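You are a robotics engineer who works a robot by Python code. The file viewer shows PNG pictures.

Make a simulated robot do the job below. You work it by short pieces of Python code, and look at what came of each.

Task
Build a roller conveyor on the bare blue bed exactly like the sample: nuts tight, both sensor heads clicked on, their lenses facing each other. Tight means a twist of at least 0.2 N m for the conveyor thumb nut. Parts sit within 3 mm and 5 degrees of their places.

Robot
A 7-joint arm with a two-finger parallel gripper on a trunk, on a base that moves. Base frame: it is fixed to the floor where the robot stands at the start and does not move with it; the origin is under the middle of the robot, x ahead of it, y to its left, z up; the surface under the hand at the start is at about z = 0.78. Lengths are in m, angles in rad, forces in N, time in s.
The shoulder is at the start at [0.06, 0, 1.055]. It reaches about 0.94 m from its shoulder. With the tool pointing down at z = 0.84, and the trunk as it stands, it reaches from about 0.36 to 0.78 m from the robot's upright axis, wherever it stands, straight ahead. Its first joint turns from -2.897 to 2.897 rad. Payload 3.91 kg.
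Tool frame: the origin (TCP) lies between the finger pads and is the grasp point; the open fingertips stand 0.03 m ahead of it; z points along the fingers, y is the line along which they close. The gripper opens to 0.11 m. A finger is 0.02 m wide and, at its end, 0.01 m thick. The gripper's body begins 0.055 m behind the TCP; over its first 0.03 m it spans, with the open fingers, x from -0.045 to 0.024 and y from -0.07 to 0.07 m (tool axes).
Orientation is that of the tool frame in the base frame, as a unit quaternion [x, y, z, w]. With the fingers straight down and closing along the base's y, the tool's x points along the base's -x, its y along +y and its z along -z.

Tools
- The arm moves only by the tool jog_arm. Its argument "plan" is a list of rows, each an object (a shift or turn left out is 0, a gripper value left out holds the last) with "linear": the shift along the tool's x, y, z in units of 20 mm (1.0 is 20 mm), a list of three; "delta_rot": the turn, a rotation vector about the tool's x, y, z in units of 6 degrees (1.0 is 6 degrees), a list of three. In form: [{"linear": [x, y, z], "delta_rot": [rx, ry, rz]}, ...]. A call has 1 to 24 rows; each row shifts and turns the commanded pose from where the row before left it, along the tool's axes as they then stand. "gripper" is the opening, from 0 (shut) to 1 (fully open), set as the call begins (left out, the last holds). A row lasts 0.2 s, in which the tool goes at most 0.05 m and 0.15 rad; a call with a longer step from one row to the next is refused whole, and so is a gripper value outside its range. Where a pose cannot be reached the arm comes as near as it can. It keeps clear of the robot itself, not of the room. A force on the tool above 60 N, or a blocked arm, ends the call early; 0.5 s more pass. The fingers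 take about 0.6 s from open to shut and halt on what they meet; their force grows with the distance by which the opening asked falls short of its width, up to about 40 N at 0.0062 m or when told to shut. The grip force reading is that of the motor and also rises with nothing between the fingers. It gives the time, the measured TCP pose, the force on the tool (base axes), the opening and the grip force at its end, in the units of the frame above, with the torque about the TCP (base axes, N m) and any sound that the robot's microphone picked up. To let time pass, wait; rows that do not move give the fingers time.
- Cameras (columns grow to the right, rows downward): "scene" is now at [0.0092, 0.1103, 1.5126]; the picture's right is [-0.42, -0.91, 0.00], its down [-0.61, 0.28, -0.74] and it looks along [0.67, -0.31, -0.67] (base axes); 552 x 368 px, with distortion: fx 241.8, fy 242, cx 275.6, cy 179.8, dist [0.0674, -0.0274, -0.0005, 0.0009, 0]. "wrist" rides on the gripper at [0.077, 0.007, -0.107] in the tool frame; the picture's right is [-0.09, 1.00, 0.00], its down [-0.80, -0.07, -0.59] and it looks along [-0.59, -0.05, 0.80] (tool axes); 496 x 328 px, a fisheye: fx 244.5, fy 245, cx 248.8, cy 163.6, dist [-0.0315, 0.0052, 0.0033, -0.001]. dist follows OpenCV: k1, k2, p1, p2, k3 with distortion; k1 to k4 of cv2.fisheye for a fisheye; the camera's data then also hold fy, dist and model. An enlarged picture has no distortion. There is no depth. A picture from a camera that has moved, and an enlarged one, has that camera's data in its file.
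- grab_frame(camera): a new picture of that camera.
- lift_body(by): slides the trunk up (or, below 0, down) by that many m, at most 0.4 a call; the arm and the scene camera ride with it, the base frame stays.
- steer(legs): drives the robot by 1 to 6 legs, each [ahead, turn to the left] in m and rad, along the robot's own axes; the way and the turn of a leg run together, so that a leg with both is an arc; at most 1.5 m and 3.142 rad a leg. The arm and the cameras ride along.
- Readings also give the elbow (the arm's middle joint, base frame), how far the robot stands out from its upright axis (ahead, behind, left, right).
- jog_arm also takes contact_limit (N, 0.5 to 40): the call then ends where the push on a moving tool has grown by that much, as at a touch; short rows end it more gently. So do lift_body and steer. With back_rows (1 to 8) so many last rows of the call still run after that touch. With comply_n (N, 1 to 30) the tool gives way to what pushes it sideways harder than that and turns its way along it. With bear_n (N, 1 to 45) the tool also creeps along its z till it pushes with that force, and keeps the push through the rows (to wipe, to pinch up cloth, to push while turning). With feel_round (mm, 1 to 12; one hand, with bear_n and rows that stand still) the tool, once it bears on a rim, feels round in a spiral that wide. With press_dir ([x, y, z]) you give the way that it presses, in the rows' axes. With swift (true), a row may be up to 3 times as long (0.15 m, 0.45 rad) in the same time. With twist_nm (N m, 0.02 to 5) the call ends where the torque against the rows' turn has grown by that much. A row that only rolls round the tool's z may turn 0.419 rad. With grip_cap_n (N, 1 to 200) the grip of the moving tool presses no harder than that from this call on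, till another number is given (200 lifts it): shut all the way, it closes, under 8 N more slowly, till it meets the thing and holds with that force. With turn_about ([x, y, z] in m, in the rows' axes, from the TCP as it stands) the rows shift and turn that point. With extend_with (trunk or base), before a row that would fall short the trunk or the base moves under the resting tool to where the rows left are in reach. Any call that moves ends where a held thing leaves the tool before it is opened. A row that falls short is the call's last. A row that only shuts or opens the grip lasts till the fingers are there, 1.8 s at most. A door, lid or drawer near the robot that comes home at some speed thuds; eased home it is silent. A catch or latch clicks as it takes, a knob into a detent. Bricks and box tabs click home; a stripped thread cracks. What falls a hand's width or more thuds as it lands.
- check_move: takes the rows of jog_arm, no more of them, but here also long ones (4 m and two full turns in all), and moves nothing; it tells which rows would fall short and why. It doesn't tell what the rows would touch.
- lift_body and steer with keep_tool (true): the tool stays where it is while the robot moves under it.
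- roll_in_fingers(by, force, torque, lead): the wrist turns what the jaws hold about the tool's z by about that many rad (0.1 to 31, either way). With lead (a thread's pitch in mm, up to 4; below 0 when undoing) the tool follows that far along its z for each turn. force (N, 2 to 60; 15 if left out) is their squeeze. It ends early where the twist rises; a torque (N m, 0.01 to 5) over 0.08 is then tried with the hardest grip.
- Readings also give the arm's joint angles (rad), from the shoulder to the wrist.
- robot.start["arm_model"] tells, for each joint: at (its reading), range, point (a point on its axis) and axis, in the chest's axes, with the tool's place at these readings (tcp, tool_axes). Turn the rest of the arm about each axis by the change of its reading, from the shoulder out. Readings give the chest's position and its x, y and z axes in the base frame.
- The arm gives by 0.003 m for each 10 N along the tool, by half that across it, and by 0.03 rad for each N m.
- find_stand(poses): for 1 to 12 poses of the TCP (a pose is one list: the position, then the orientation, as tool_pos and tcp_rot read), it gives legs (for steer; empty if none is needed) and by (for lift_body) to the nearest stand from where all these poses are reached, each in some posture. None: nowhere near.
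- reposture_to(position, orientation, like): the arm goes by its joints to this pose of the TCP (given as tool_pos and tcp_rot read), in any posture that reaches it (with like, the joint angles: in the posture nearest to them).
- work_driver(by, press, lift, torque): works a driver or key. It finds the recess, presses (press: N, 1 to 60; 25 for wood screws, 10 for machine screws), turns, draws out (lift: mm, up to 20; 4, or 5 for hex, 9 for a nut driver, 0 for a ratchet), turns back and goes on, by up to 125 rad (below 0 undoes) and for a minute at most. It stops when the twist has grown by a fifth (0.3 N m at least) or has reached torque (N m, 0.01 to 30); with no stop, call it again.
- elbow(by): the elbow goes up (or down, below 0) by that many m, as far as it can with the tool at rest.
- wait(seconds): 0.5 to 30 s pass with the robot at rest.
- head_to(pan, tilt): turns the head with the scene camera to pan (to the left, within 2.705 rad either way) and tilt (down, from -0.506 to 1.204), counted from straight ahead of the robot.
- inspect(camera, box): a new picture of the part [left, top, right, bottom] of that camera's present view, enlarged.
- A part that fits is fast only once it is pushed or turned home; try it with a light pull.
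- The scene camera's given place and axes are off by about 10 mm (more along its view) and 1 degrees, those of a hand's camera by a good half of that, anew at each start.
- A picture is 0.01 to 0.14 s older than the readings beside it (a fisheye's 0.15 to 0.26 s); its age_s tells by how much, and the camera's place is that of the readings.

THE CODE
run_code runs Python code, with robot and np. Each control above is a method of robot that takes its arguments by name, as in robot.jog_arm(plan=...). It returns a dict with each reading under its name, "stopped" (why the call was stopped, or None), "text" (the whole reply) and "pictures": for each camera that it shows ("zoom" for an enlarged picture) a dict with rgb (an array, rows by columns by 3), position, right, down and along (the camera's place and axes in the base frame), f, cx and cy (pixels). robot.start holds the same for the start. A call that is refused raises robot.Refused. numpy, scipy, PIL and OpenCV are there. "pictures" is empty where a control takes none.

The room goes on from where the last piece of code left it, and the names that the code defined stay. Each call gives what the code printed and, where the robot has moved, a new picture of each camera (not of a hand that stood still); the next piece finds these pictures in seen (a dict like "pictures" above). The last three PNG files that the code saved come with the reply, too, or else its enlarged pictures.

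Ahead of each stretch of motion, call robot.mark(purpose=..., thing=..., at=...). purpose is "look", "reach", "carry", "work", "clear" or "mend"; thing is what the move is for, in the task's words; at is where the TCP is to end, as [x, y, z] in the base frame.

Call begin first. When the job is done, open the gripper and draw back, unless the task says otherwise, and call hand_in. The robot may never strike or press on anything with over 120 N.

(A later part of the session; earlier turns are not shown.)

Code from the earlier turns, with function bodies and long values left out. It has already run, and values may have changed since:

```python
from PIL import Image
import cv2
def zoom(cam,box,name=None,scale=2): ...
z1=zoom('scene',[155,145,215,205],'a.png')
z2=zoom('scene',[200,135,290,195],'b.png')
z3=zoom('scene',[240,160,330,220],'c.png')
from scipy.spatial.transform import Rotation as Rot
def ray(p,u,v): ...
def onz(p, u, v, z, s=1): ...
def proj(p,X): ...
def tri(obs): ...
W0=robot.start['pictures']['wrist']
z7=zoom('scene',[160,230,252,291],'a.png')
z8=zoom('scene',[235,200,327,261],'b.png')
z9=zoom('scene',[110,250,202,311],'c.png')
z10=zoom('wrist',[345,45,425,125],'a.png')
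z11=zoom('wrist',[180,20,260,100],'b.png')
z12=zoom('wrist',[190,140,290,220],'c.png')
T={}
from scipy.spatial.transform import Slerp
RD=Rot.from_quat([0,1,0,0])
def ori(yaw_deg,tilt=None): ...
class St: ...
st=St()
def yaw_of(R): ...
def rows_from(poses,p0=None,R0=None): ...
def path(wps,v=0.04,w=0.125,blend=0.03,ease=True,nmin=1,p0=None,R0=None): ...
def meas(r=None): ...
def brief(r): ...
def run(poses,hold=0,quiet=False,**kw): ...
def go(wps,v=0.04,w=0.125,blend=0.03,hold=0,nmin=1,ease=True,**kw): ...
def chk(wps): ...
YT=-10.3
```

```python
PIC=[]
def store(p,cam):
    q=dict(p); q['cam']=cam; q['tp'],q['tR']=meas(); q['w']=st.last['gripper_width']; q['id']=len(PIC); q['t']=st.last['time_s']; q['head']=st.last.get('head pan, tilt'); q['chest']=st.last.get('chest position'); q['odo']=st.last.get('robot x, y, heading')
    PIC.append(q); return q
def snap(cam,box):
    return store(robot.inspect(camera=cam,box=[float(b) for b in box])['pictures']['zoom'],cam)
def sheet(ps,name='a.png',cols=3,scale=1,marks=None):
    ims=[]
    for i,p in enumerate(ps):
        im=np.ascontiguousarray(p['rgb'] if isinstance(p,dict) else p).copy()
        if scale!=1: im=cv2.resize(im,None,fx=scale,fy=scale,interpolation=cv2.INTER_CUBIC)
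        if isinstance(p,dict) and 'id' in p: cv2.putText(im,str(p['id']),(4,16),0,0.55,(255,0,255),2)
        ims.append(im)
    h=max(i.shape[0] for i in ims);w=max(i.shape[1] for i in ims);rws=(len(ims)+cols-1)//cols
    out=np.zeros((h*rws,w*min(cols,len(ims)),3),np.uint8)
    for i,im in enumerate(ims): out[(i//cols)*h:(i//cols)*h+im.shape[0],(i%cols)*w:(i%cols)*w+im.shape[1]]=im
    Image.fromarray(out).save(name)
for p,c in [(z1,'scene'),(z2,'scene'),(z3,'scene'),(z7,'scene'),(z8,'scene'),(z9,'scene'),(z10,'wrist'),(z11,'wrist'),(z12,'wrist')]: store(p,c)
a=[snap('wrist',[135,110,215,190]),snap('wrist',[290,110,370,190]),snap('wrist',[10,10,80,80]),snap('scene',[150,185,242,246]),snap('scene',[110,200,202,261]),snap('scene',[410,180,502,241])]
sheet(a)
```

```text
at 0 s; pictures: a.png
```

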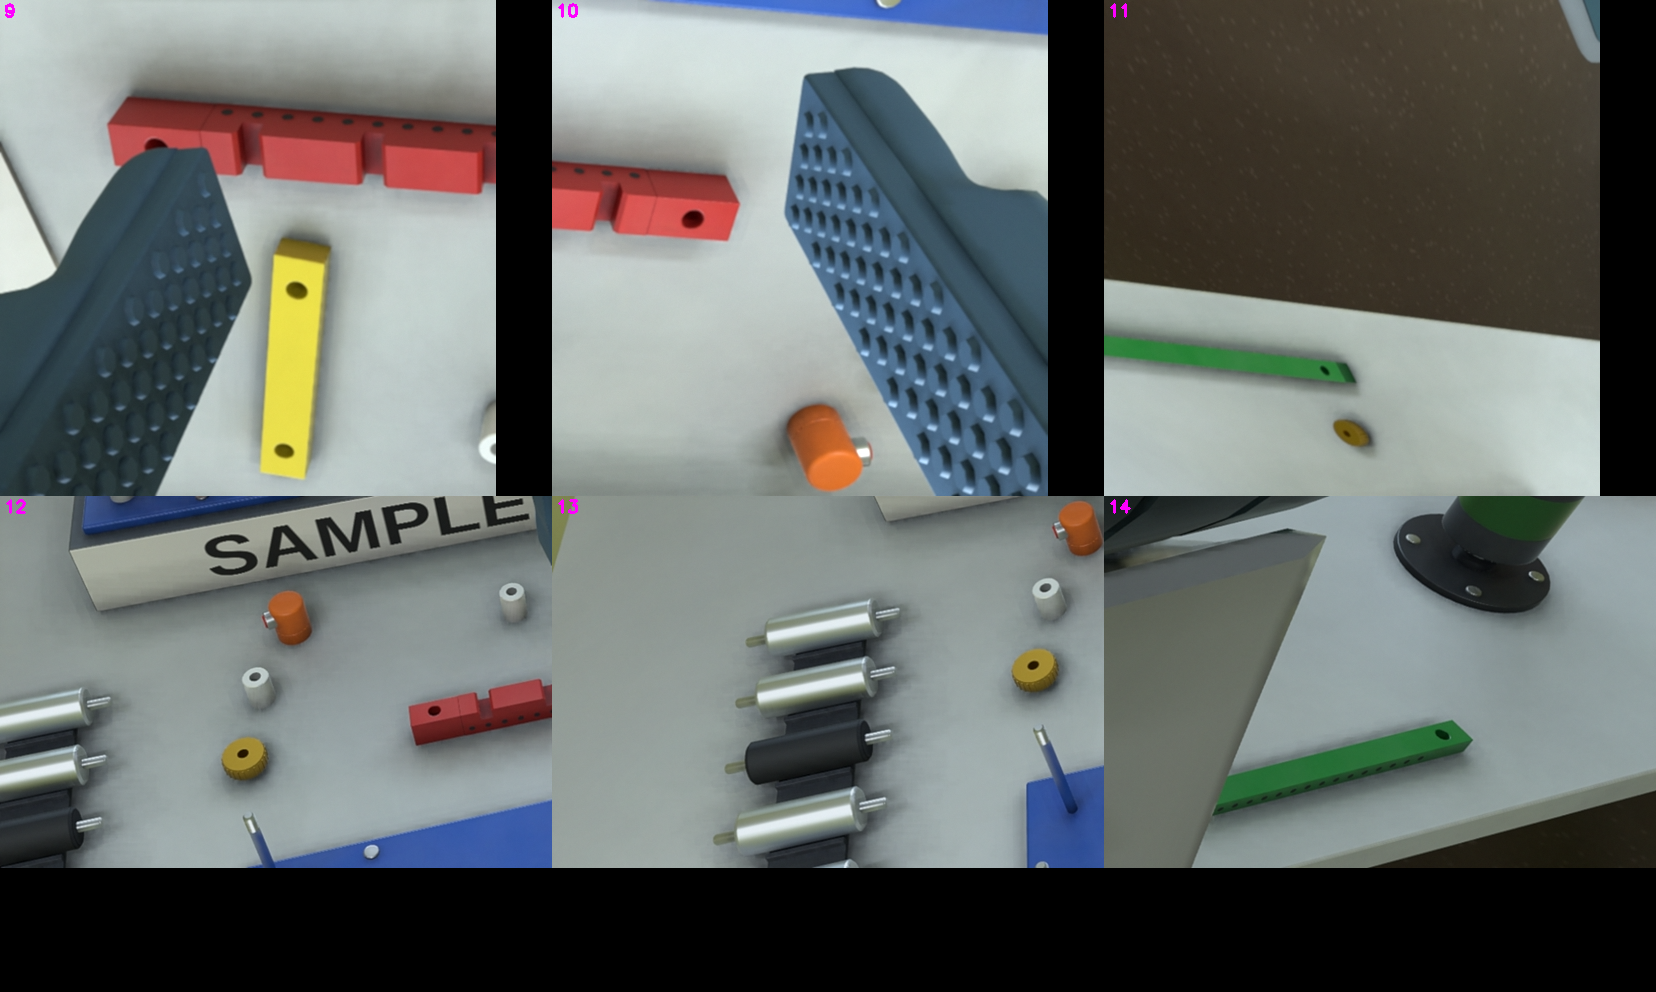

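```python
robot.mark(purpose='reach',thing='first white spacer',at=[0.675,0.146,0.815])
r=go([([0.54,0.04,0.99],ori(10))],gripper=0.4)
print(r['text'])
```

```text
t 1.7 p [0.5422 0.0405 0.9883] yaw 10.10 err [ 2.2  0.5 -1.7] erot [-4.3339  3.6366  1.7162] F [-0.7, 0.9, 0.5] T [0.01, -0.04, 0.0] w 0.0434 gf 0.1 stop None ["joints allow a turn about the tool's z of: [4.014, -3.84]"]
time_s: 1.7
tool_pos: [0.5422, 0.0405, 0.9883]
tcp_rot: [-0.088, 0.996, -0.002, -0.002]
ft_force: [-0.7, 0.9, 0.5]
torque: [0.01, -0.04, 0.0]
gripper_width: 0.0434
gripper_force: 0.1
joint angles: [0.002, 0.422, 0.108, 1.838, -0.061, 0.89, -0.038]
elbow: [0.2485, 0.007, 1.3846]
joints allow a turn about the tool's z of: [4.014, -3.84]
trunk travel left (down, up): [-0.5, 0.11]
robot x, y, heading: [0.0027, -0.001, 0.001]
stands out: [0.592, 0.25, 0.258, 0.258]
chest position: [0.0006, -0.0001, 1.0542]
chest axes: [[1.0, 0.0, 0.0001], [0.0, 1.0, -0.0002], [-0.0001, 0.0002, 1.0]]
head pan, tilt: [-0.435, 0.74]
at 2 s; pictures: scene, wrist
```

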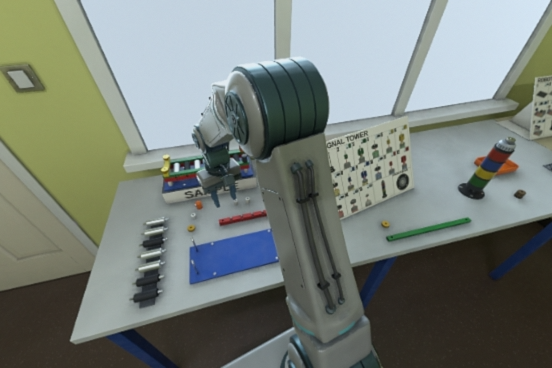

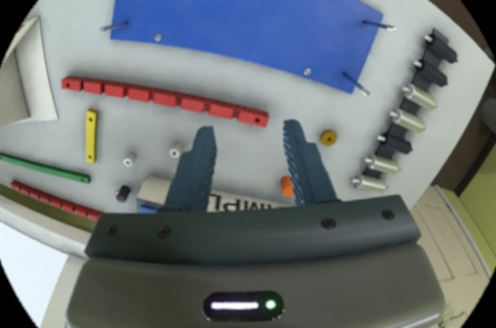

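```python
r=robot.grab_frame(camera='wrist'); print(r.keys()); print(r['text']); W1=r['pictures']['wrist']
print({a:b for a,b in W1.items() if a!='rgb'})
print({a:b for a,b in st.last['pictures']['wrist'].items() if a!='rgb'})
def camR(p):
    M=np.array([p['right'],p['down'],p['along']]).T; U,_,Vt=np.linalg.svd(M); return Rot.from_matrix(U@Vt)
p0,R0=meas(robot.start); print(R0.inv().apply(W0['position']-p0),(R0.inv()*camR(W0)).as_rotvec())
p1,R1=meas(); print(R1.inv().apply(W1['position']-p1),(R1.inv()*camR(W1)).as_rotvec())
a=[snap('wrist',[95,5,175,65]),snap('wrist',[295,45,375,105]),snap('wrist',[340,0,410,60]),snap('wrist',[50,65,130,170]),snap('wrist',[110,130,190,210]),snap('wrist',[250,95,340,165]),snap('scene',[320,110,420,225]),snap('scene',[375,205,467,266]),snap('wrist',[0,130,110,230])]
sheet(a)
```

```text
dict_keys(['stopped', 'text', 'taken', 'pictures'])
taken
{'position': array([0.4649, 0.0342, 1.0969]), 'right': array([-0.0872,  0.9962, -0.0033]), 'down': array([0.8033, 0.0723, 0.5911]), 'along': array([ 0.5891,  0.0488, -0.8066]), 'f': 244.5, 'cx': 248.8, 'cy': 163.6, 'fy': 245.0, 'dist': array([-0.0315,  0.0052,  0.0033, -0.001 ]), 'model': 'fisheye', 'age_s': 0.232}
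Traceback (most recent call last):
  File "code11", line 4, in <module>
    print({a:b for a,b in st.last['pictures']['wrist'].items() if a!='rgb'})
                          ~~~~~~~~~~~~~~~~~~~^^^^^^^^^
KeyError: 'wrist'
at 2 s; pictures: none, as the robot has not moved
```

```python
def camR(p):
    M=np.array([p['right'],p['down'],p['along']]).T; U,_,Vt=np.linalg.svd(M); return Rot.from_matrix(U@Vt)
p0,R0=meas(robot.start); print(R0.inv().apply(W0['position']-p0),(R0.inv()*camR(W0)).as_rotvec())
p1,R1=meas(); print(R1.inv().apply(W1['position']-p1),(R1.inv()*camR(W1)).as_rotvec())
print(seen['wrist']['position'],seen['wrist']['along'],seen['scene']['position'],seen['scene']['along'])
a=[snap('wrist',[95,5,175,65]),snap('wrist',[295,45,375,105]),snap('wrist',[340,0,410,60]),snap('wrist',[50,65,130,170]),snap('wrist',[110,130,190,210]),snap('wrist',[250,95,340,165]),snap('scene',[320,110,420,225]),snap('scene',[375,205,467,266]),snap('wrist',[0,130,110,230])]
sheet(a)
```

```text
[ 0.0771  0.007  -0.1068] [-0.4824 -0.5274  1.5965]
[ 0.0777  0.007  -0.1083] [-0.482  -0.5259  1.598 ]
[0.4649 0.0342 1.0969] [ 0.5891  0.0488 -0.8066] [0.009  0.1106 1.5126] [ 0.6698 -0.3112 -0.6741]
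at 2 s; pictures: a.png
```

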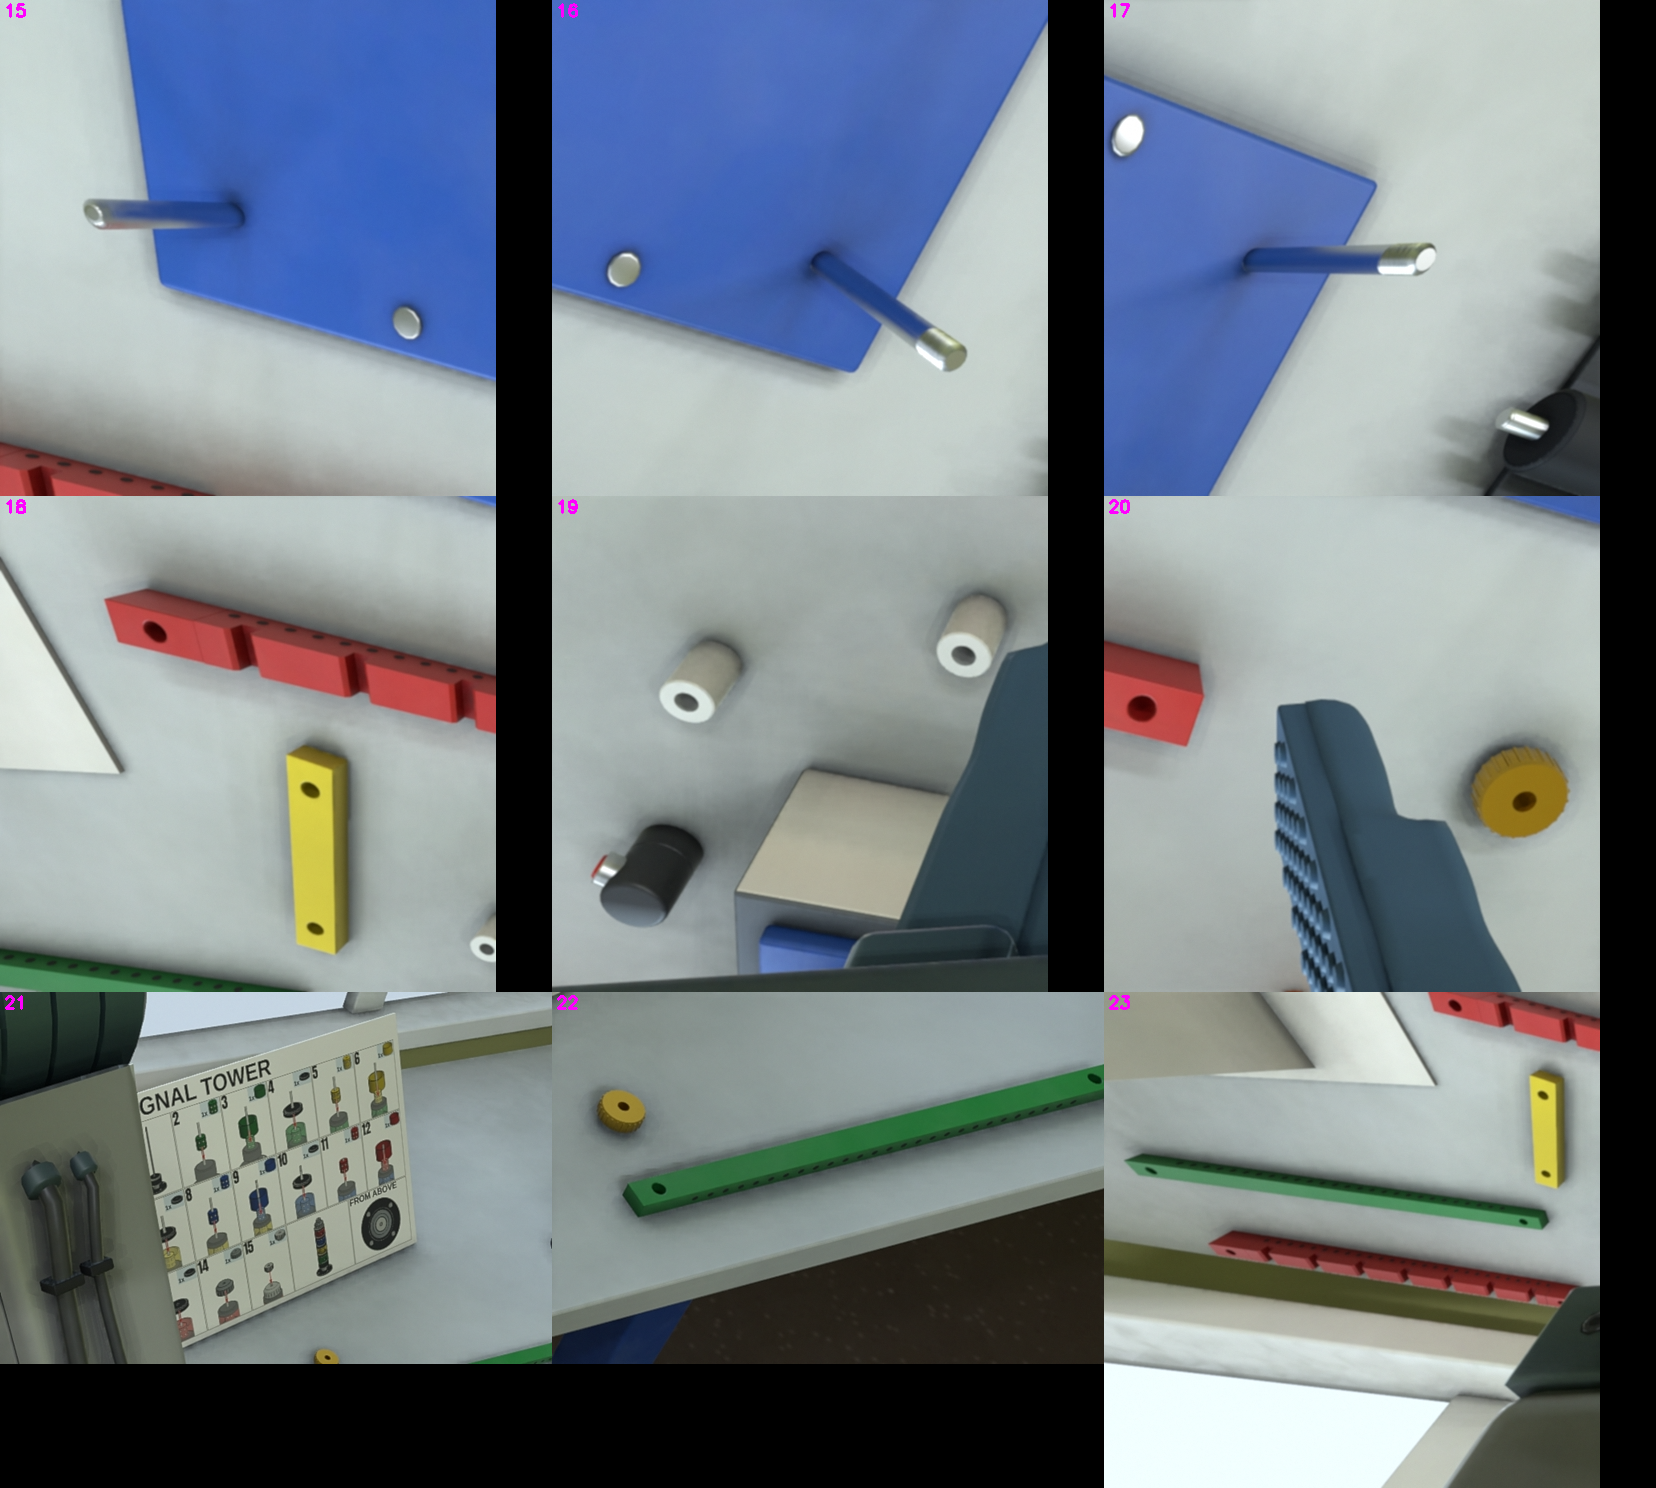

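```python
from scipy.ndimage import map_coordinates, gaussian_filter
from scipy.optimize import least_squares
MP=R0.inv().apply(W0['position']-p0); MR=R0.inv()*camR(W0)
def toolpose(p):
    R=camR(p)*MR.inv(); return np.array(p['position'])-R.apply(MP),R
def now():
    p=robot.grab_frame(camera='wrist')['pictures']['wrist']; st.wp=p; return toolpose(p)
print(toolpose(W1)[0],(toolpose(W1)[1]*st.R.inv()).as_rotvec(),[PIC[i]['position'] for i in (15,18,23)])
CAL={'wrist':np.zeros(6),'scene':np.zeros(6)}
def cpose(p,cal=None,dpose=None):
    cam=p.get('cam','wrist' if p.get('model')=='fisheye' else 'scene')
    c=(cal or CAL)[cam]; R=camR(p); o=np.array(p['position'],float)
    o=o+R.apply(c[:3]); R=R*Rot.from_rotvec(c[3:])
    return o,R
def cor(p):
    q=dict(p); o,R=cpose(p); M=R.as_matrix(); q['position']=o; q['right'],q['down'],q['along']=M[:,0],M[:,1],M[:,2]; return q
def cproj(p,X): return proj(cor(p),X)
def conz(p,u,v,z,s=1): return onz(cor(p),u,v,z,s)
def pinproj(q,X):
    X=np.atleast_2d(X)-q['position']; z=X@q['along']
    return np.c_[q['cx']+q['f']*(X@q['right'])/z,q['cy']+q['f']*(X@q['down'])/z]
def fitcircle(p,u,v,z,rad,arc=None,srch=0.45,fixr=False,nrm=None,pol=0):
    q=cor(p); C=onz(q,u,v,z); im=gaussian_filter(p['rgb'].astype(float),(0.7,0.7,0))
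    th=np.linspace(0,2*np.pi,72,endpoint=False); r=rad
    D=np.c_[np.cos(th),np.sin(th),0*th]
    if arc is not None:
        # keep the part of the rim that faces (arc>0) or is turned from (arc<0) the camera
        t=q['position']-C; t[2]=0; t/=np.linalg.norm(t); k=(D@t)*np.sign(arc)>np.cos(np.radians(abs(arc))); D=D[k]
    for it,sr in enumerate([srch,srch*0.6,srch*0.4,srch*0.3]):
        rs=r*(1+np.linspace(-sr,sr,41))
        P=C[None,None]+D[:,None]*rs[None,:,None]; uv=pinproj(q,P.reshape(-1,3))
        I=np.stack([map_coordinates(im[...,c],[uv[:,1],uv[:,0]],order=1,mode='nearest') for c in range(3)],-1).reshape(len(D),len(rs),3)
        G=np.gradient(I,axis=1)
        G=np.linalg.norm(G,axis=2) if pol==0 else np.maximum(0,pol*G.sum(2))
        G=gaussian_filter(G,(0,1.0)); k=G.argmax(1); wgt=G.max(1)
        W=np.maximum(G-0.6*wgt[:,None],0)*(abs(np.arange(41)[None]-k[:,None])<10); re=(W*rs).sum(1)/(W.sum(1)+1e-9)
        E=C[:2]+D[:,:2]*re[:,None]; ww=np.sqrt(np.minimum(wgt/(np.median(wgt)+1e-9),1.0))*(re>0)
        f=lambda x: ww*(np.linalg.norm(E-x[:2],axis=1)-(rad if fixr else x[2]))*1000
        s=least_squares(f,[C[0],C[1],r],loss='cauchy',f_scale=0.08,x_scale=1e-3)
        C[:2]=s.x[:2]; r=rad if fixr else s.x[2]
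    return pinproj(q,C)[0],r,C,pinproj(q,C+r*np.c_[np.cos(th),np.sin(th),0*th]),float(np.median(abs(s.fun)))
OBS={}
def crop(p,uv,ring=None,label='',half=None,size=200):
    if half is None: half=max(12,int(1.9*np.abs(ring-uv).max())) if ring is not None else 25
    s=size/(2*half); M=np.array([[s,0,size/2-s*uv[0]],[0,s,size/2-s*uv[1]]])
    im=cv2.warpAffine(np.ascontiguousarray(p['rgb']),M,(size,size),flags=cv2.INTER_CUBIC)
    if ring is not None:
        for a in ring[::4]: cv2.circle(im,tuple(int(round(x)) for x in (a-uv)*s+size/2),1,(255,0,255),-1)
    cv2.drawMarker(im,(size//2,size//2),(0,255,0),0,7,1); cv2.putText(im,label,(2,12),0,0.42,(255,0,255),1)
    return im
KIND={'scr':(0.787,0.0045,0),'sp':(0.805,0.0035,1),'r':(0.796,0.0037,1),'y':(0.790,0.0037,1),'L':(0.862,0.0023,0),'R':(0.846,0.0017,0),'nut':(0.791,0.003,1),'g':(0.790,0.0037,1)}
def kind(n):
    return KIND[max([k for k in KIND if n.startswith(k)],key=len)]
def addobs(lst,name='b.png',cols=7):
    ims=[]
    for it in lst:
        pid,n,u,v=it[:4]; p=PIC[pid]; z,rad,pol=kind(n)
        if n in LM: z=LM[n][2]
        if len(it)>4 and it[4]=='m':
            uv=np.array([u,v],float); C=conz(p,u,v,z); th=np.linspace(0,2*np.pi,72,endpoint=False); ring=pinproj(cor(p),C+rad*np.c_[np.cos(th),np.sin(th),0*th]); r=rad;e=0
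        else: uv,r,C,ring,e=fitcircle(p,u,v,z,rad,pol=pol)
        OBS[(pid,n)]=uv; ims.append(crop(p,uv,ring,'%d %s r%.2f e%.2f'%(pid,n,r*1000,e)))
    sheet(ims,name,cols=cols)
LM={}
addobs([(3,'scrLN',326,266),(3,'scrLF',310,86),(3,'LN',189.5,187),(4,'scrRN',251,349),(4,'scrRF',203,188),(4,'RN',334,241),(4,'RF',292,124),(4,'rR',389,28),(2,'sp1',151,175),(2,'y1',281,227),(2,'y2',265,145),(2,'rR',367,272),
(12,'spL',255,181),(12,'sp3',511,96),(12,'rL',434,215),(12,'nutL',243,257),
(6,'scrLN',103,134),(6,'scrLF',10,386),(6,'LN',315,226),(6,'LF',206,432),(7,'scrRN',376,84),(7,'scrRF',353,453),(7,'RN',169,156),(7,'RF',179,464),(8,'sp1',132,270),(8,'sp2',323,214),(8,'sp3',434,224),(9,'y1',296,290),(9,'y2',284,451),(10,'rL',141,219),
(15,'RF',93,213),(15,'scrRF',407,322),(16,'scrLF',72,269),(16,'LF',402,357),(17,'scrLN',24,135),(17,'LN',322,259),(18,'rR',154,135),(18,'y1',310,294),(18,'y2',315,432),(19,'sp1',134,206),(19,'sp2',411,159),(20,'rL',37,212),(20,'nutL',420,305)])
```

```text
[0.5415 0.0404 0.9897] [-0.0034  0.0051  0.0008] [array([0.4649, 0.0342, 1.0969]), array([0.4649, 0.0342, 1.0969]), array([0.4649, 0.0342, 1.0969])]
at 2 s; pictures: b.png
```

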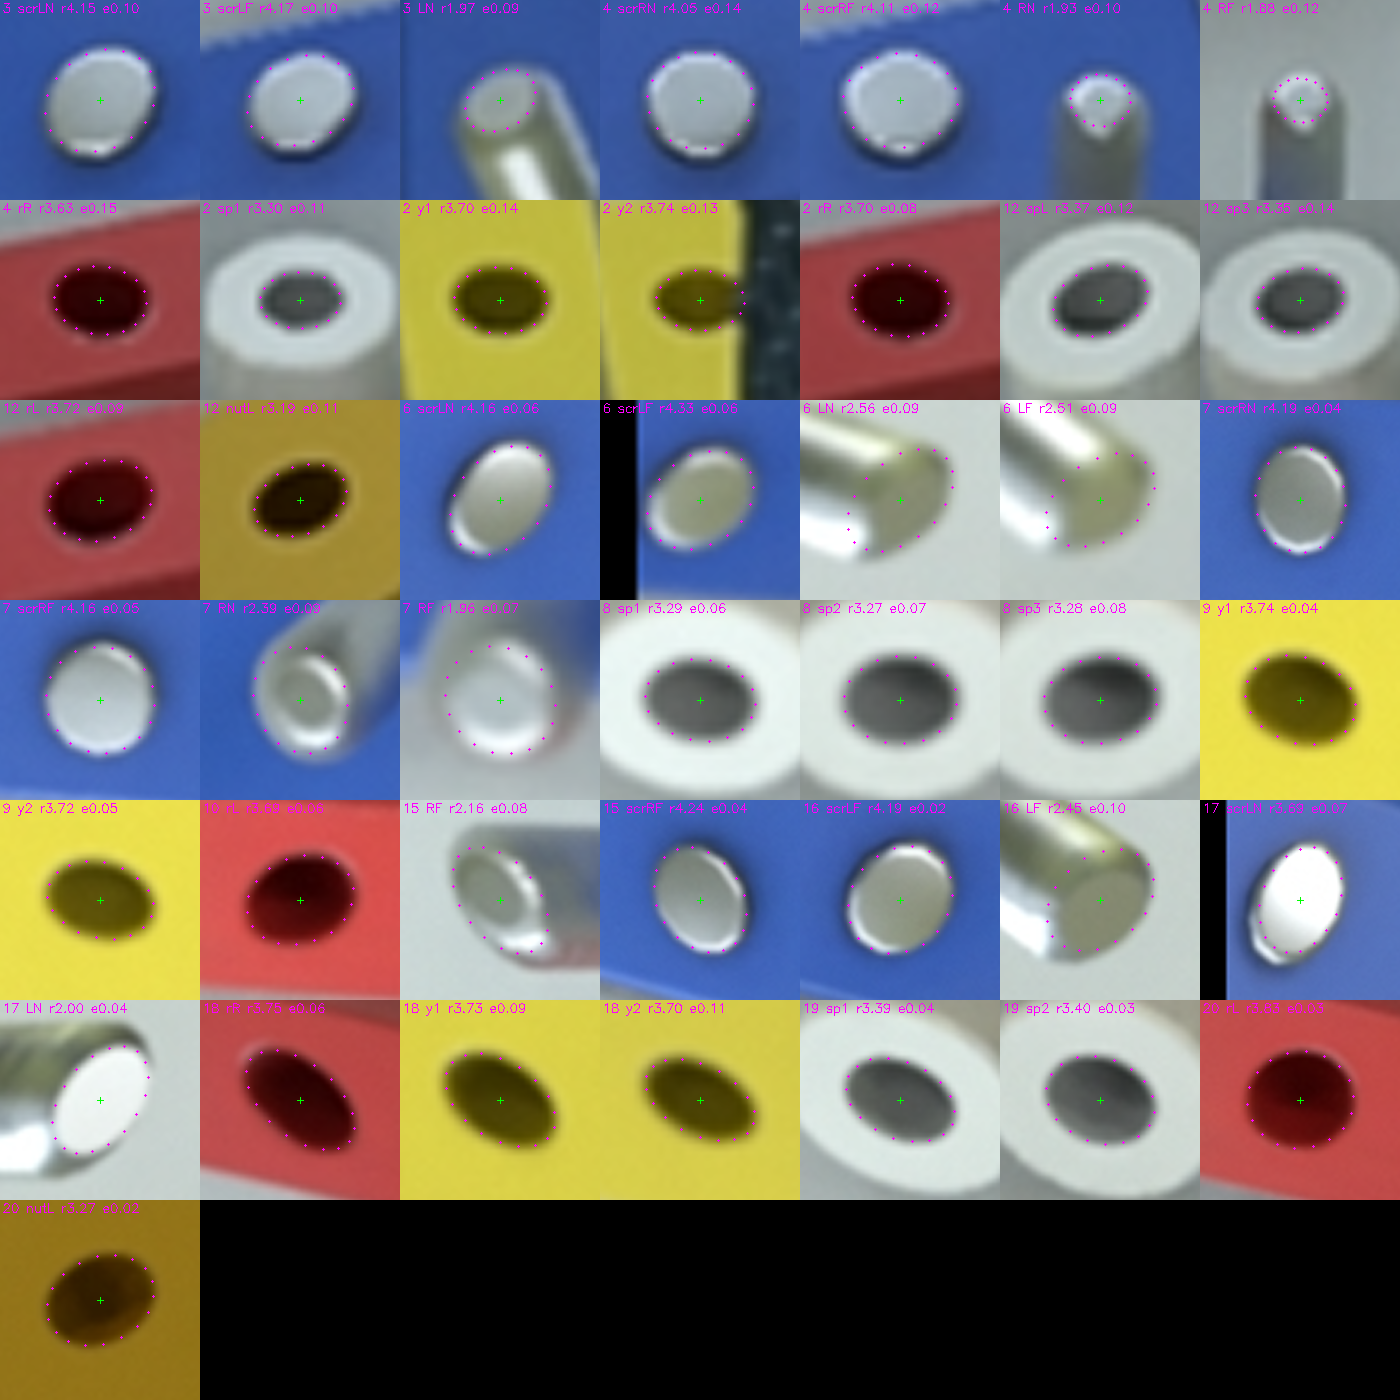

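```python
SIG={}
for k in [(6,'LN'),(6,'LF'),(16,'LF'),(7,'RN'),(15,'RF'),(7,'RF'),(4,'RN'),(4,'RF')]: SIG[k]=1.5
OBS[(6,'LN')]+=[0.5,0.7];OBS[(6,'LF')]+=[0.6,0.8];OBS[(16,'LF')]+=[0.7,1.5];OBS[(15,'RF')]+=[-0.7,-0.3]
POSE_SIG=(0.0004,0.0007)
DP={}
EXTRA=[]
def stopkey(p): return (p['cam'],)+tuple(np.round(p['position'],4))+tuple(np.round(p['along'],4))
def BA(verbose=True,show=None):
    global LM
    names=sorted({n for _,n in OBS}); keys=sorted({stopkey(PIC[i]) for i,_ in OBS})
    X0=[]
    for n in names:
        if n in LM: X0.append(LM[n])
        else:
            pid=[i for i,m in OBS if m==n][-1]; X0.append(conz(PIC[pid],*OBS[(pid,n)],kind(n)[0]))
    ob=list(OBS.items()); ni=np.array([names.index(n) for (_,n),_ in ob]); ki=np.array([keys.index(stopkey(PIC[i])) for (i,_),_ in ob])
    O=np.array([PIC[i]['position'] for (i,_),_ in ob]); Rc=Rot.concatenate([camR(PIC[i]) for (i,_),_ in ob])
    isw=np.array([PIC[i]['cam']=='wrist' for (i,_),_ in ob]); F=np.array([PIC[i]['f'] for (i,_),_ in ob]); CC=np.array([[PIC[i]['cx'],PIC[i]['cy']] for (i,_),_ in ob])
    UV=np.array([uv for _,uv in ob]); sg=np.array([SIG.get(k,0.5) for k,_ in ob]); nk=len(keys); nn=len(names)
    ks=np.array([[POSE_SIG[0]]*3+[POSE_SIG[1]]*3 if k[0]=='wrist' else [0.0003]*3+[0.0003]*3 for k in keys])
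    zpri=np.array([kind(n)[0] for n in names])
    def res(x,raw=False):
        cw,cs=x[:6],x[6:12]; dp=x[12:12+6*nk].reshape(nk,6); X=x[12+6*nk:].reshape(nn,3)
        c=np.where(isw[:,None],cw,cs)+dp[ki]
        Y=Rot.from_rotvec(c[:,3:]).inv().apply(Rc.inv().apply(X[ni]-O)-c[:,:3])
        e=(CC+F[:,None]*Y[:,:2]/Y[:,2:]-UV)
        if raw: return e,Y[:,2]
        ex=[g(dict(zip(names,X)),cw) for g in EXTRA]
        e=e/sg[:,None]; e=e/np.sqrt(np.sqrt(1+(e**2).sum(1,keepdims=True)/9))
        return np.concatenate([e.ravel(),cw/np.r_[[0.004]*3,[0.007]*3],cs/np.r_[[0.008]*3,[0.012]*3],(dp/ks).ravel(),(X[:,2]-zpri)/0.02]+[np.atleast_1d(a) for a in ex])
    x0=np.r_[CAL['wrist'],CAL['scene'],np.concatenate([DP.get(k,np.zeros(6)) for k in keys]),np.ravel(X0)]
    s=least_squares(res,x0,x_scale=1e-3,method='lm'); x=s.x
    cov=np.linalg.inv(s.jac.T@s.jac); sd=np.sqrt(np.diag(cov))
    CAL['wrist']=x[:6].copy();CAL['scene']=x[6:12].copy()
    for i,k in enumerate(keys): DP[k]=x[12+6*i:18+6*i].copy()
    X=x[12+6*nk:].reshape(nn,3); SD=sd[12+6*nk:].reshape(nn,3)
    for n,a in zip(names,X): LM[n]=a.copy()
    e,dep=res(x,True)
    if verbose:
        print('cost',round(s.cost,1),'n',len(ob),'rms px',np.sqrt((e**2).mean()).round(2)); print('wrist',x[:6]*1000,'sd',sd[:6]*1000); print('scene',x[6:12]*1000)
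        for n,a,b in zip(names,X,SD):
            if show is None or n in show: print(n,a,(b*1000).round(1))
        for (k,_),ee,s_ in zip(ob,e,sg):
            if np.linalg.norm(ee)>3*s_: print('  big',k,ee)
    return keys
keys=BA()
for k in keys: print(k[:4],DP[k]*1000)
```

```text
cost 13.0 n 43 rms px 0.26
wrist [ 0.1645 -1.8165 -1.7889 -9.0601 10.0824  2.581 ] sd [3.3929 3.2533 3.0171 4.2136 3.7927 5.0358]
scene [ -0.9562  -0.1413   1.8126   1.7332 -10.8073  10.379 ]
LF [0.5287 0.1705 0.8676] [3.7 3.8 4.3]
LN [0.4504 0.1854 0.8648] [3.3 3.2 3.2]
RF [ 0.4784 -0.1252  0.8482] [4.  3.9 3.3]
RN [ 0.3985 -0.1113  0.8491] [3.8 3.8 3.8]
nutL [0.6319 0.173  0.7946] [4.1 3.6 3.4]
rL [0.6104 0.0609 0.7987] [4.1 3.7 3.3]
rR [ 0.5594 -0.2367  0.7953] [4.7 4.4 3.4]
scrLF [0.5366 0.1201 0.7885] [3.8 3.5 3.3]
scrLN [0.4276 0.1389 0.788 ] [3.4 3.3 3.3]
scrRF [ 0.5024 -0.0778  0.7859] [4.1 3.8 3.3]
scrRN [ 0.393  -0.0585  0.7866] [3.7 3.7 3.4]
sp1 [ 0.6999 -0.1454  0.7979] [4.9 4.4 3.5]
sp2 [ 0.675  -0.0591  0.7984] [4.6 4.1 3.4]
sp3 [ 0.6836 -0.0121  0.8   ] [4.7 4.  3.7]
spL [0.6789 0.1545 0.805 ] [19.5  4.  20. ]
y1 [ 0.625  -0.2085  0.7876] [4.8 4.4 3.5]
y2 [ 0.7022 -0.2339  0.7876] [5.2 4.6 3.6]
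('scene', np.float64(0.0092), np.float64(0.1103), np.float64(1.5126)) [-0.0013 -0.0002  0.0025  0.0011 -0.0068  0.0065]
('wrist', np.float64(0.3606), np.float64(-0.0496), np.float64(1.1819)) [ 0.1247  0.0922 -0.1289 -0.4077  0.5643 -1.2696]
('wrist', np.float64(0.4649), np.float64(0.0342), np.float64(1.0969)) [-0.123  -0.1103  0.1111  0.3171 -0.4634  1.2954]
at 2 s; pictures: none, as the robot has not moved
```

```python
r=go([([0.679,0.154,0.90],ori(22)),([0.679,0.154,0.865],ori(22))],hold=2,gripper=0.36)
tp,tR=now(); print(tp,(tp-st.p)*1000,(tR*st.R.inv()).as_rotvec()*1000)
def snapat(cam,X,half=41):
    if cam=='wrist':
        now(); p=dict(st.wp); p['cam']='wrist'; W,H=496,328; hx=hy=half
    else:
        p=dict(robot.grab_frame(camera='scene')['pictures']['scene']); p['cam']='scene'; W,H=552,368; hx=half*46/41; hy=hx*2/3
    u,v=cproj(p,X)
    if not(-25<u<W+25 and -25<v<H+25): return None
    u=np.clip(u,hx,W-hx); v=np.clip(v,hy,H-hy)
    return snap(cam,[u-hx,v-hy,u+hx,v+hy])
a=[snapat('wrist',LM[n]) for n in ('spL','nutL','rL','sp3','sp2','sp1')]
a=[x for x in a if x]; sheet(a)
```

```text
t 3.6 p [0.678  0.1544 0.8667] yaw 22.15 err [-1.   0.4  1.7] erot [0.     0.     2.5786] F [-0.1, 0.3, -0.7] T [-0.01, 0.02, -0.02] w 0.0397 gf 0.1 stop None ['mean force: [0.24, -0.27, -0.78]', "joints allow a turn about the tool's z of: [3.665, -3.316]"]
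[0.6776 0.1544 0.8652] [-1.3696  0.4039  0.2004] [-0.2458  1.2707  1.8684]
at 4 s; pictures: scene, wrist, a.png
```

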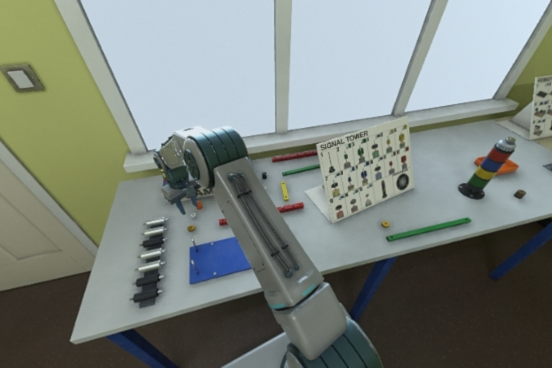

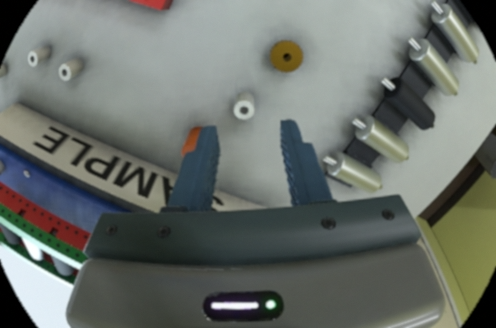

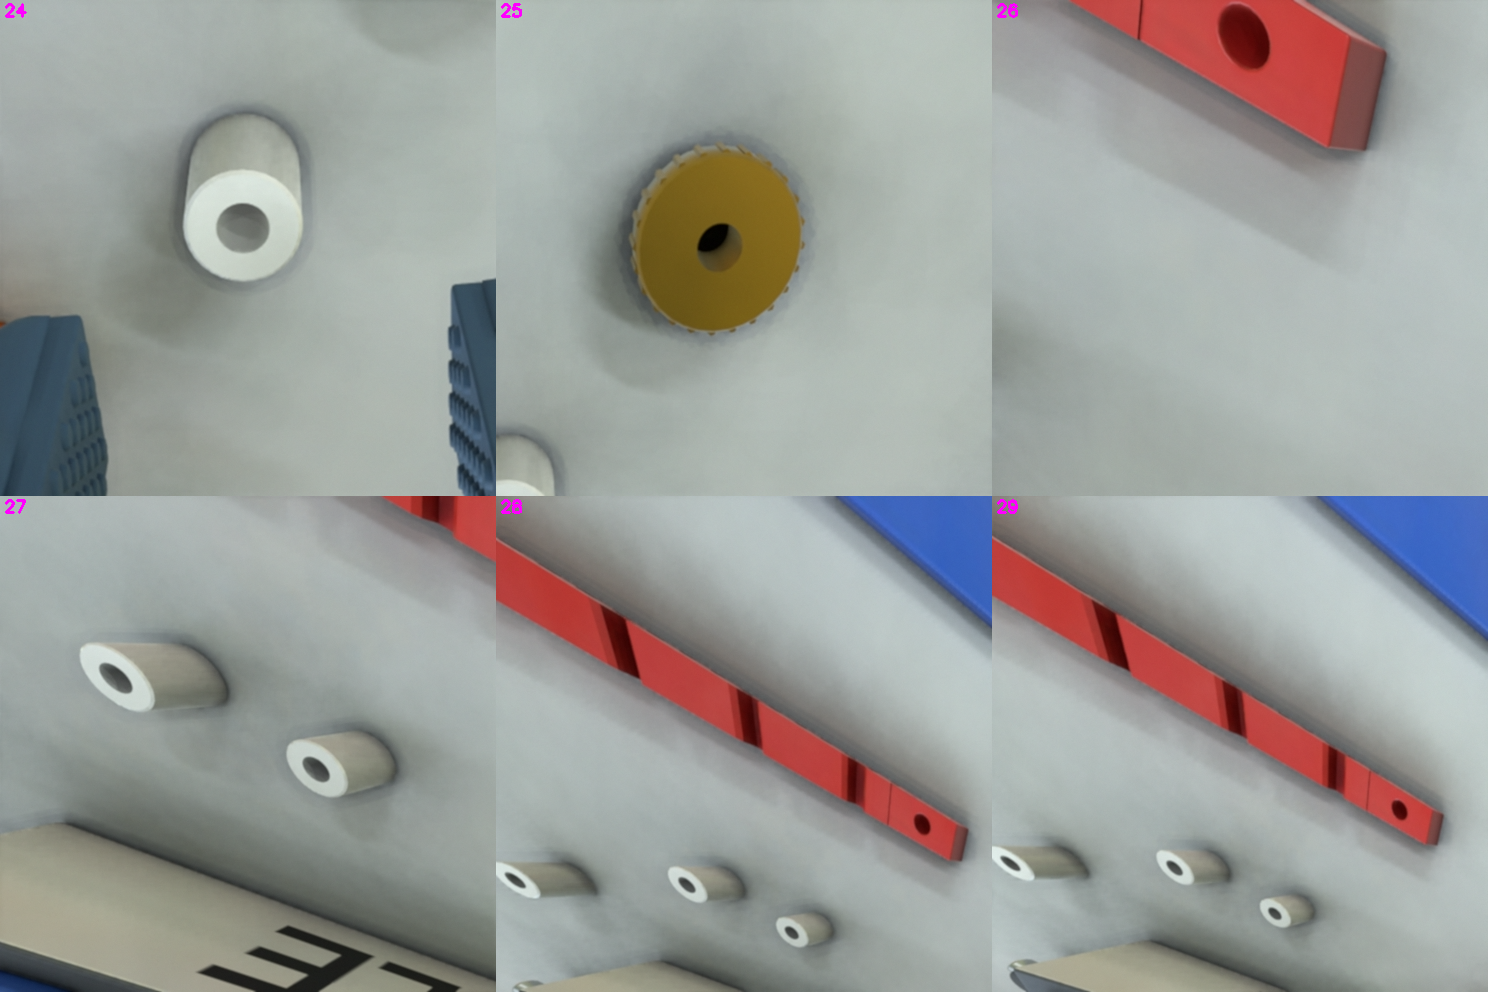

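```python
addobs([(24,'spL',243,228),(25,'nutL',224,247),(26,'rL',252,36),(27,'sp3',115,182),(27,'sp2',316,273),(28,'sp3',19,384),(28,'sp2',191,388),(28,'sp1',296,436),(28,'rR',426,328)])
keys=BA()
for k in keys: print(np.array(k[1:4]),DP[k]*1000)
a=[snap('scene',[250,140,342,201]),snap('scene',[290,130,382,230]),snap('scene',[340,105,432,166]),snap('scene',[250,165,342,226])]
sheet(a,cols=2)
```

```text
cost 3326.9 n 52 rms px 42.26
wrist [ 5.4654  1.9183 -7.974   5.2648  1.4288 -1.7871] sd [3.3339 3.123  2.9472 3.5942 3.1579 4.9707]
scene [ -9.5408 -11.8625  -4.2148 -11.4408  -0.2151   6.8355]
LF [0.5235 0.1717 0.8739] [3.2 3.5 4.2]
LN [0.4462 0.187  0.8712] [2.9 2.9 3.1]
RF [ 0.4742 -0.1237  0.8522] [3.8 3.7 3.2]
RN [ 0.3934 -0.109   0.8564] [3.6 3.6 3.8]
nutL [0.6237 0.1731 0.8014] [3.3 3.2 3.1]
rL [0.6015 0.0624 0.8074] [3.5 3.4 3. ]
rR [ 0.7377 -0.3577  0.5496] [8.  6.2 8.1]
scrLF [0.5306 0.1215 0.7945] [3.3 3.2 3.1]
scrLN [0.4224 0.1407 0.7945] [3.  3.1 3.1]
scrRF [ 0.4975 -0.0764  0.789 ] [3.8 3.6 3.2]
scrRN [ 0.387  -0.0565  0.794 ] [3.5 3.5 3.2]
sp1 [ 0.7694 -0.1743  0.715 ] [5.8 4.6 4.8]
sp2 [ 0.6999 -0.0652  0.7577] [4.3 4.  3.5]
sp3 [ 0.6491 -0.0147  0.8462] [3.8 3.7 3. ]
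spL [0.6716 0.1547 0.81  ] [3.6 3.3 3.4]
y1 [ 0.6222 -0.2097  0.7877] [4.5 4.2 3.4]
y2 [ 0.7011 -0.2361  0.786 ] [4.9 4.4 3.6]
  big (4, 'scrRF') [-0.7437  1.5044]
  big (2, 'sp1') [0.1492 4.1706]
  big (2, 'y2') [-0.5683 -1.72  ]
  big (12, 'sp3') [ 11.0444 -17.3463]
  big (8, 'sp1') [-13.5528   1.7111]
  big (8, 'sp2') [-12.5742  -7.3125]
  big (8, 'sp3') [ 0.1711 13.4731]
  big (10, 'rL') [ 4.828  -1.3511]
  big (18, 'rR') [205.9013 154.6014]
  big (19, 'sp1') [57.07   18.8324]
  big (19, 'sp2') [15.0687  0.6416]
  big (20, 'rL') [-2.4153 -3.1329]
  big (27, 'sp2') [-29.2524   4.1857]
  big (28, 'sp3') [171.5994   4.4077]
  big (28, 'sp2') [89.592  50.0579]
  big (28, 'sp1') [-82.3547  33.3282]
  big (28, 'rR') [-253.8196   36.9963]
[0.0092 0.1103 1.5126] [-0.0134 -0.0167 -0.0059 -0.0072 -0.0001  0.0043]
[ 0.3606 -0.0496  1.1819] [ 0.131   0.8095 -1.0052 -0.9208 -0.3881  0.2566]
[0.4649 0.0342 1.0969] [-0.1091 -1.2136  1.9043  0.9024  2.2558  0.2551]
[0.6037 0.1319 0.9721] [ 0.0327  0.4232 -0.9788  0.0711 -1.8535 -0.5295]
at 4 s; pictures: b.png, a.png
```

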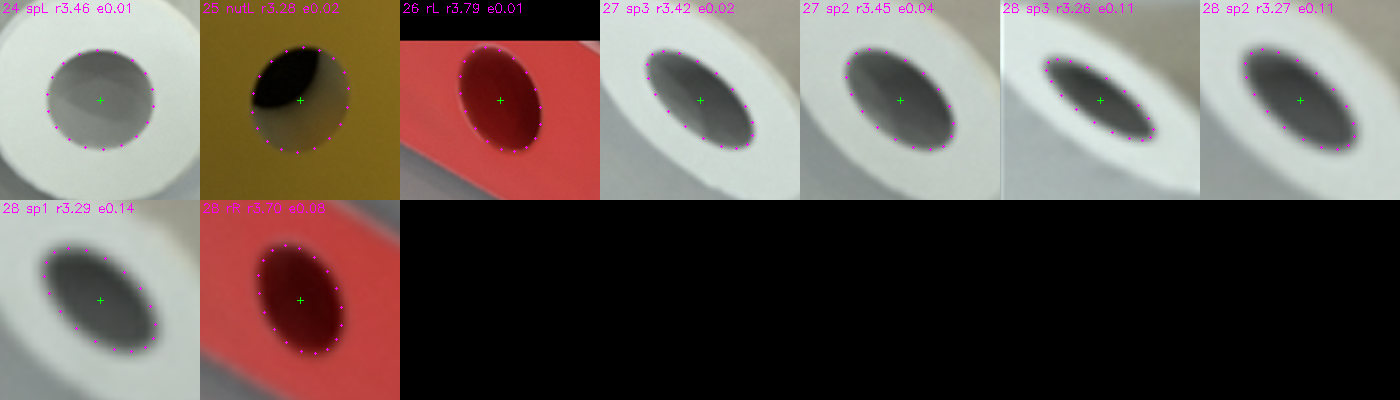

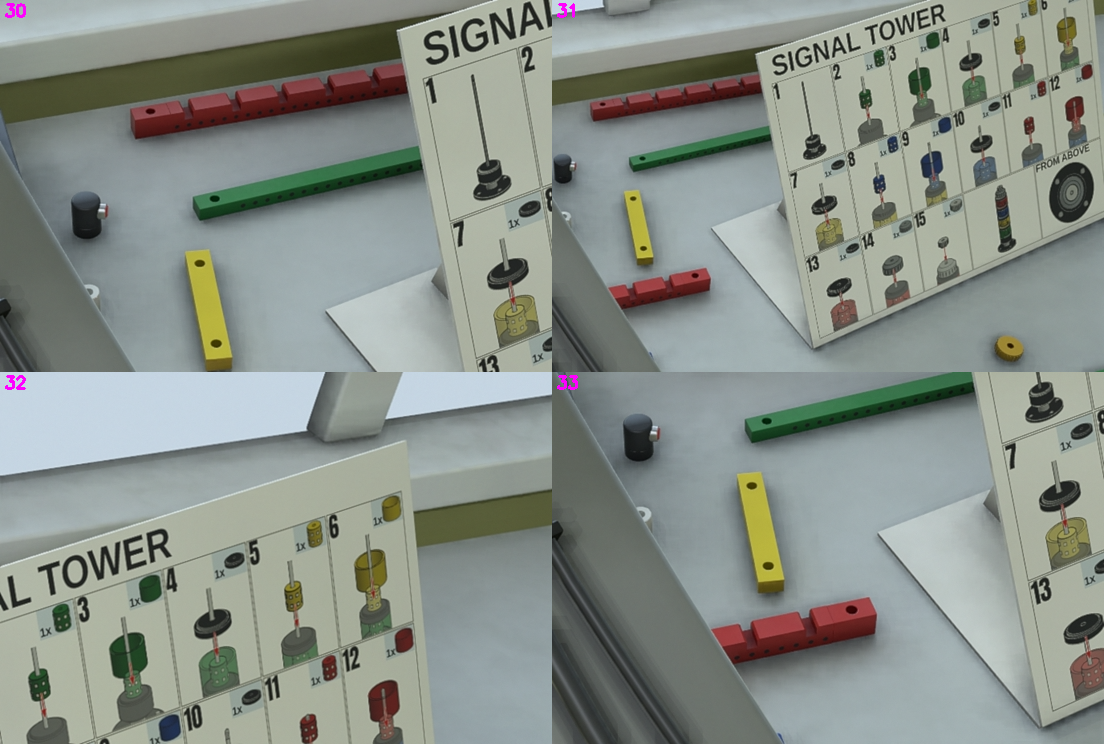

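```python
OBS[(27,'sp3')],OBS[(27,'sp2')]=OBS[(27,'sp2')],OBS[(27,'sp3')]
OBS[(28,'sp3')],OBS[(28,'sp1')]=OBS[(28,'sp1')],OBS[(28,'sp3')]
OBS[(28,'rL')]=OBS.pop((28,'rR'))
LM.clear();DP.clear();CAL['wrist']=np.zeros(6);CAL['scene']=np.zeros(6)
addobs([(30,'r2L',151,111),(30,'g2L',214,199),(30,'y2',200,263),(30,'y1',216,343),(33,'rR',300,237),(22,'nutR',72,115),(22,'g1L',107,196),(14,'g1R',338,239),(23,'g2R',47,178),(23,'g2L',420,229),(23,'r2R',127,259),(11,'g1L',221,371),(11,'nutR',243,434)])
keys=BA()
for k in keys: print(np.array(k[1:4]),DP[k]*1000)
```

```text
cost 31.8 n 65 rms px 0.21
wrist [-2.0948 -2.3804 -1.4806  3.2034  4.7251  2.0759] sd [3.2822 3.0763 2.8613 3.1824 3.0479 4.7905]
scene [-3.5912 -5.6559  4.7737 -7.8548 -2.5459  4.9603]
LF [0.525  0.1662 0.8653] [3.2 3.5 4.1]
LN [0.4469 0.1809 0.864 ] [2.8 2.8 2.9]
RF [ 0.4734 -0.1282  0.8491] [3.7 3.6 3. ]
RN [ 0.3942 -0.1143  0.8505] [3.5 3.5 3.6]
g1L [ 0.2918 -0.4546  0.7903] [4.6 4.7 3.5]
g1R [ 0.2394 -0.7502  0.79  ] [ 8.5 24.7 20. ]
g2L [ 0.7525 -0.2782  0.7878] [5.1 4.6 3.6]
g2R [ 0.7172 -0.5716  0.79  ] [18.  40.4 20. ]
nutL [0.6275 0.168  0.7906] [3.3 3.2 2.9]
nutR [ 0.3437 -0.4766  0.7918] [4.8 4.8 3.6]
r2L [ 0.8615 -0.2751  0.796 ] [24.4 11.8 20. ]
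r2R [ 0.8089 -0.5696  0.796 ] [24.4 41.1 20. ]
rL [0.6049 0.0561 0.7968] [3.5 3.4 2.9]
rR [ 0.5526 -0.2393  0.7965] [4.3 4.  3.1]
scrLF [0.5315 0.1152 0.7872] [3.2 3.1 3. ]
scrLN [0.423  0.1344 0.7881] [2.9 3.  3. ]
scrRF [ 0.4966 -0.0815  0.7867] [3.7 3.5 3. ]
scrRN [ 0.3881 -0.0621  0.7881] [3.4 3.4 3.1]
sp1 [ 0.6914 -0.1485  0.7982] [4.3 4.  3. ]
sp2 [ 0.6671 -0.0631  0.7985] [3.9 3.7 2.9]
sp3 [ 0.6767 -0.0166  0.7985] [3.8 3.7 2.9]
spL [0.6764 0.1494 0.7986] [3.5 3.3 3.1]
y1 [ 0.6175 -0.2113  0.7883] [4.3 4.  3.1]
y2 [ 0.6936 -0.2365  0.7879] [4.6 4.2 3.2]
[0.009  0.1106 1.5126] [-0.0256  0.0473  0.0009 -0.0403 -0.0222  0.0239]
[0.0091 0.1105 1.5126] [ 0.0012 -0.0077  0.007  -0.0002  0.001  -0.0041]
[0.0092 0.1103 1.5126] [ 0.0193 -0.0476 -0.0012  0.0356  0.0196 -0.0166]
[ 0.3606 -0.0496  1.1819] [ 0.2497  0.6098  0.0006 -1.0888  0.7161 -1.6223]
[0.4649 0.0342 1.0969] [-0.3314 -1.3126 -0.0245  1.4114 -0.9802  2.4514]
[0.6037 0.1319 0.9721] [ 0.0608  0.6791  0.0091 -0.2906  0.3113 -0.8083]
at 4 s; pictures: b.png
```

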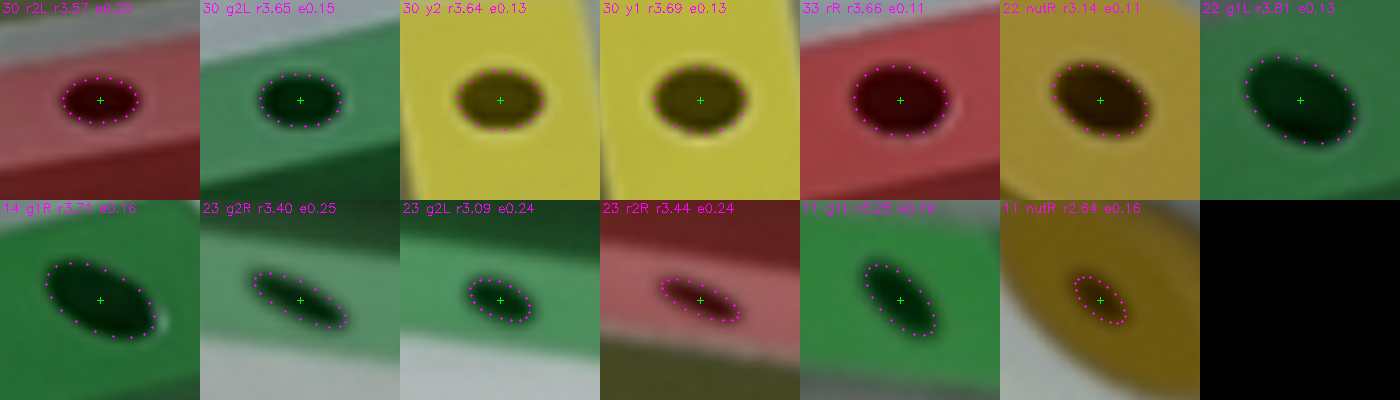

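```python
a=[snap('wrist',[170,105,252,187]),snap('wrist',[255,100,337,182])]
def gridcrop(p,uv,half=20,size=330):
    s=size/(2*half); M=np.array([[s,0,size/2-s*uv[0]],[0,s,size/2-s*uv[1]]])
    im=cv2.warpAffine(np.ascontiguousarray(p['rgb']),M,(size,size),flags=cv2.INTER_CUBIC)
    step=5 if half<=25 else 10 if half<=60 else 20
    for x in range(int(np.ceil((uv[0]-half)/step))*step,int(uv[0]+half)+1,step):
        X=int(round((x-uv[0])*s+size/2))
        for y in range(int(np.ceil((uv[1]-half)/step))*step,int(uv[1]+half)+1,step):
            cv2.circle(im,(X,int(round((y-uv[1])*s+size/2))),1,(255,0,0),-1)
        if x%(2*step)==0: cv2.putText(im,str(x),(X-12,size-4),0,0.4,(255,0,255),1)
    for y in range(int(np.ceil((uv[1]-half)/step))*step,int(uv[1]+half)+1,step):
        if y%(2*step)==0: cv2.putText(im,str(y),(0,int(round((y-uv[1])*s+size/2))+4),0,0.4,(255,0,255),1)
    cv2.putText(im,str(p.get('id','')),(size-35,14),0,0.5,(255,0,255),1)
    return im
sheet(a,'a.png')
sheet([gridcrop(PIC[9],(205,150)),gridcrop(PIC[9],(250,280)),gridcrop(PIC[10],(253,75)),gridcrop(PIC[10],(234,212)),gridcrop(PIC[24],(80,316)),gridcrop(PIC[24],(106,455)),gridcrop(PIC[24],(452,285)),gridcrop(PIC[24],(450,420))],'b.png',cols=4)
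```

```text
at 4 s; pictures: a.png, b.png
```

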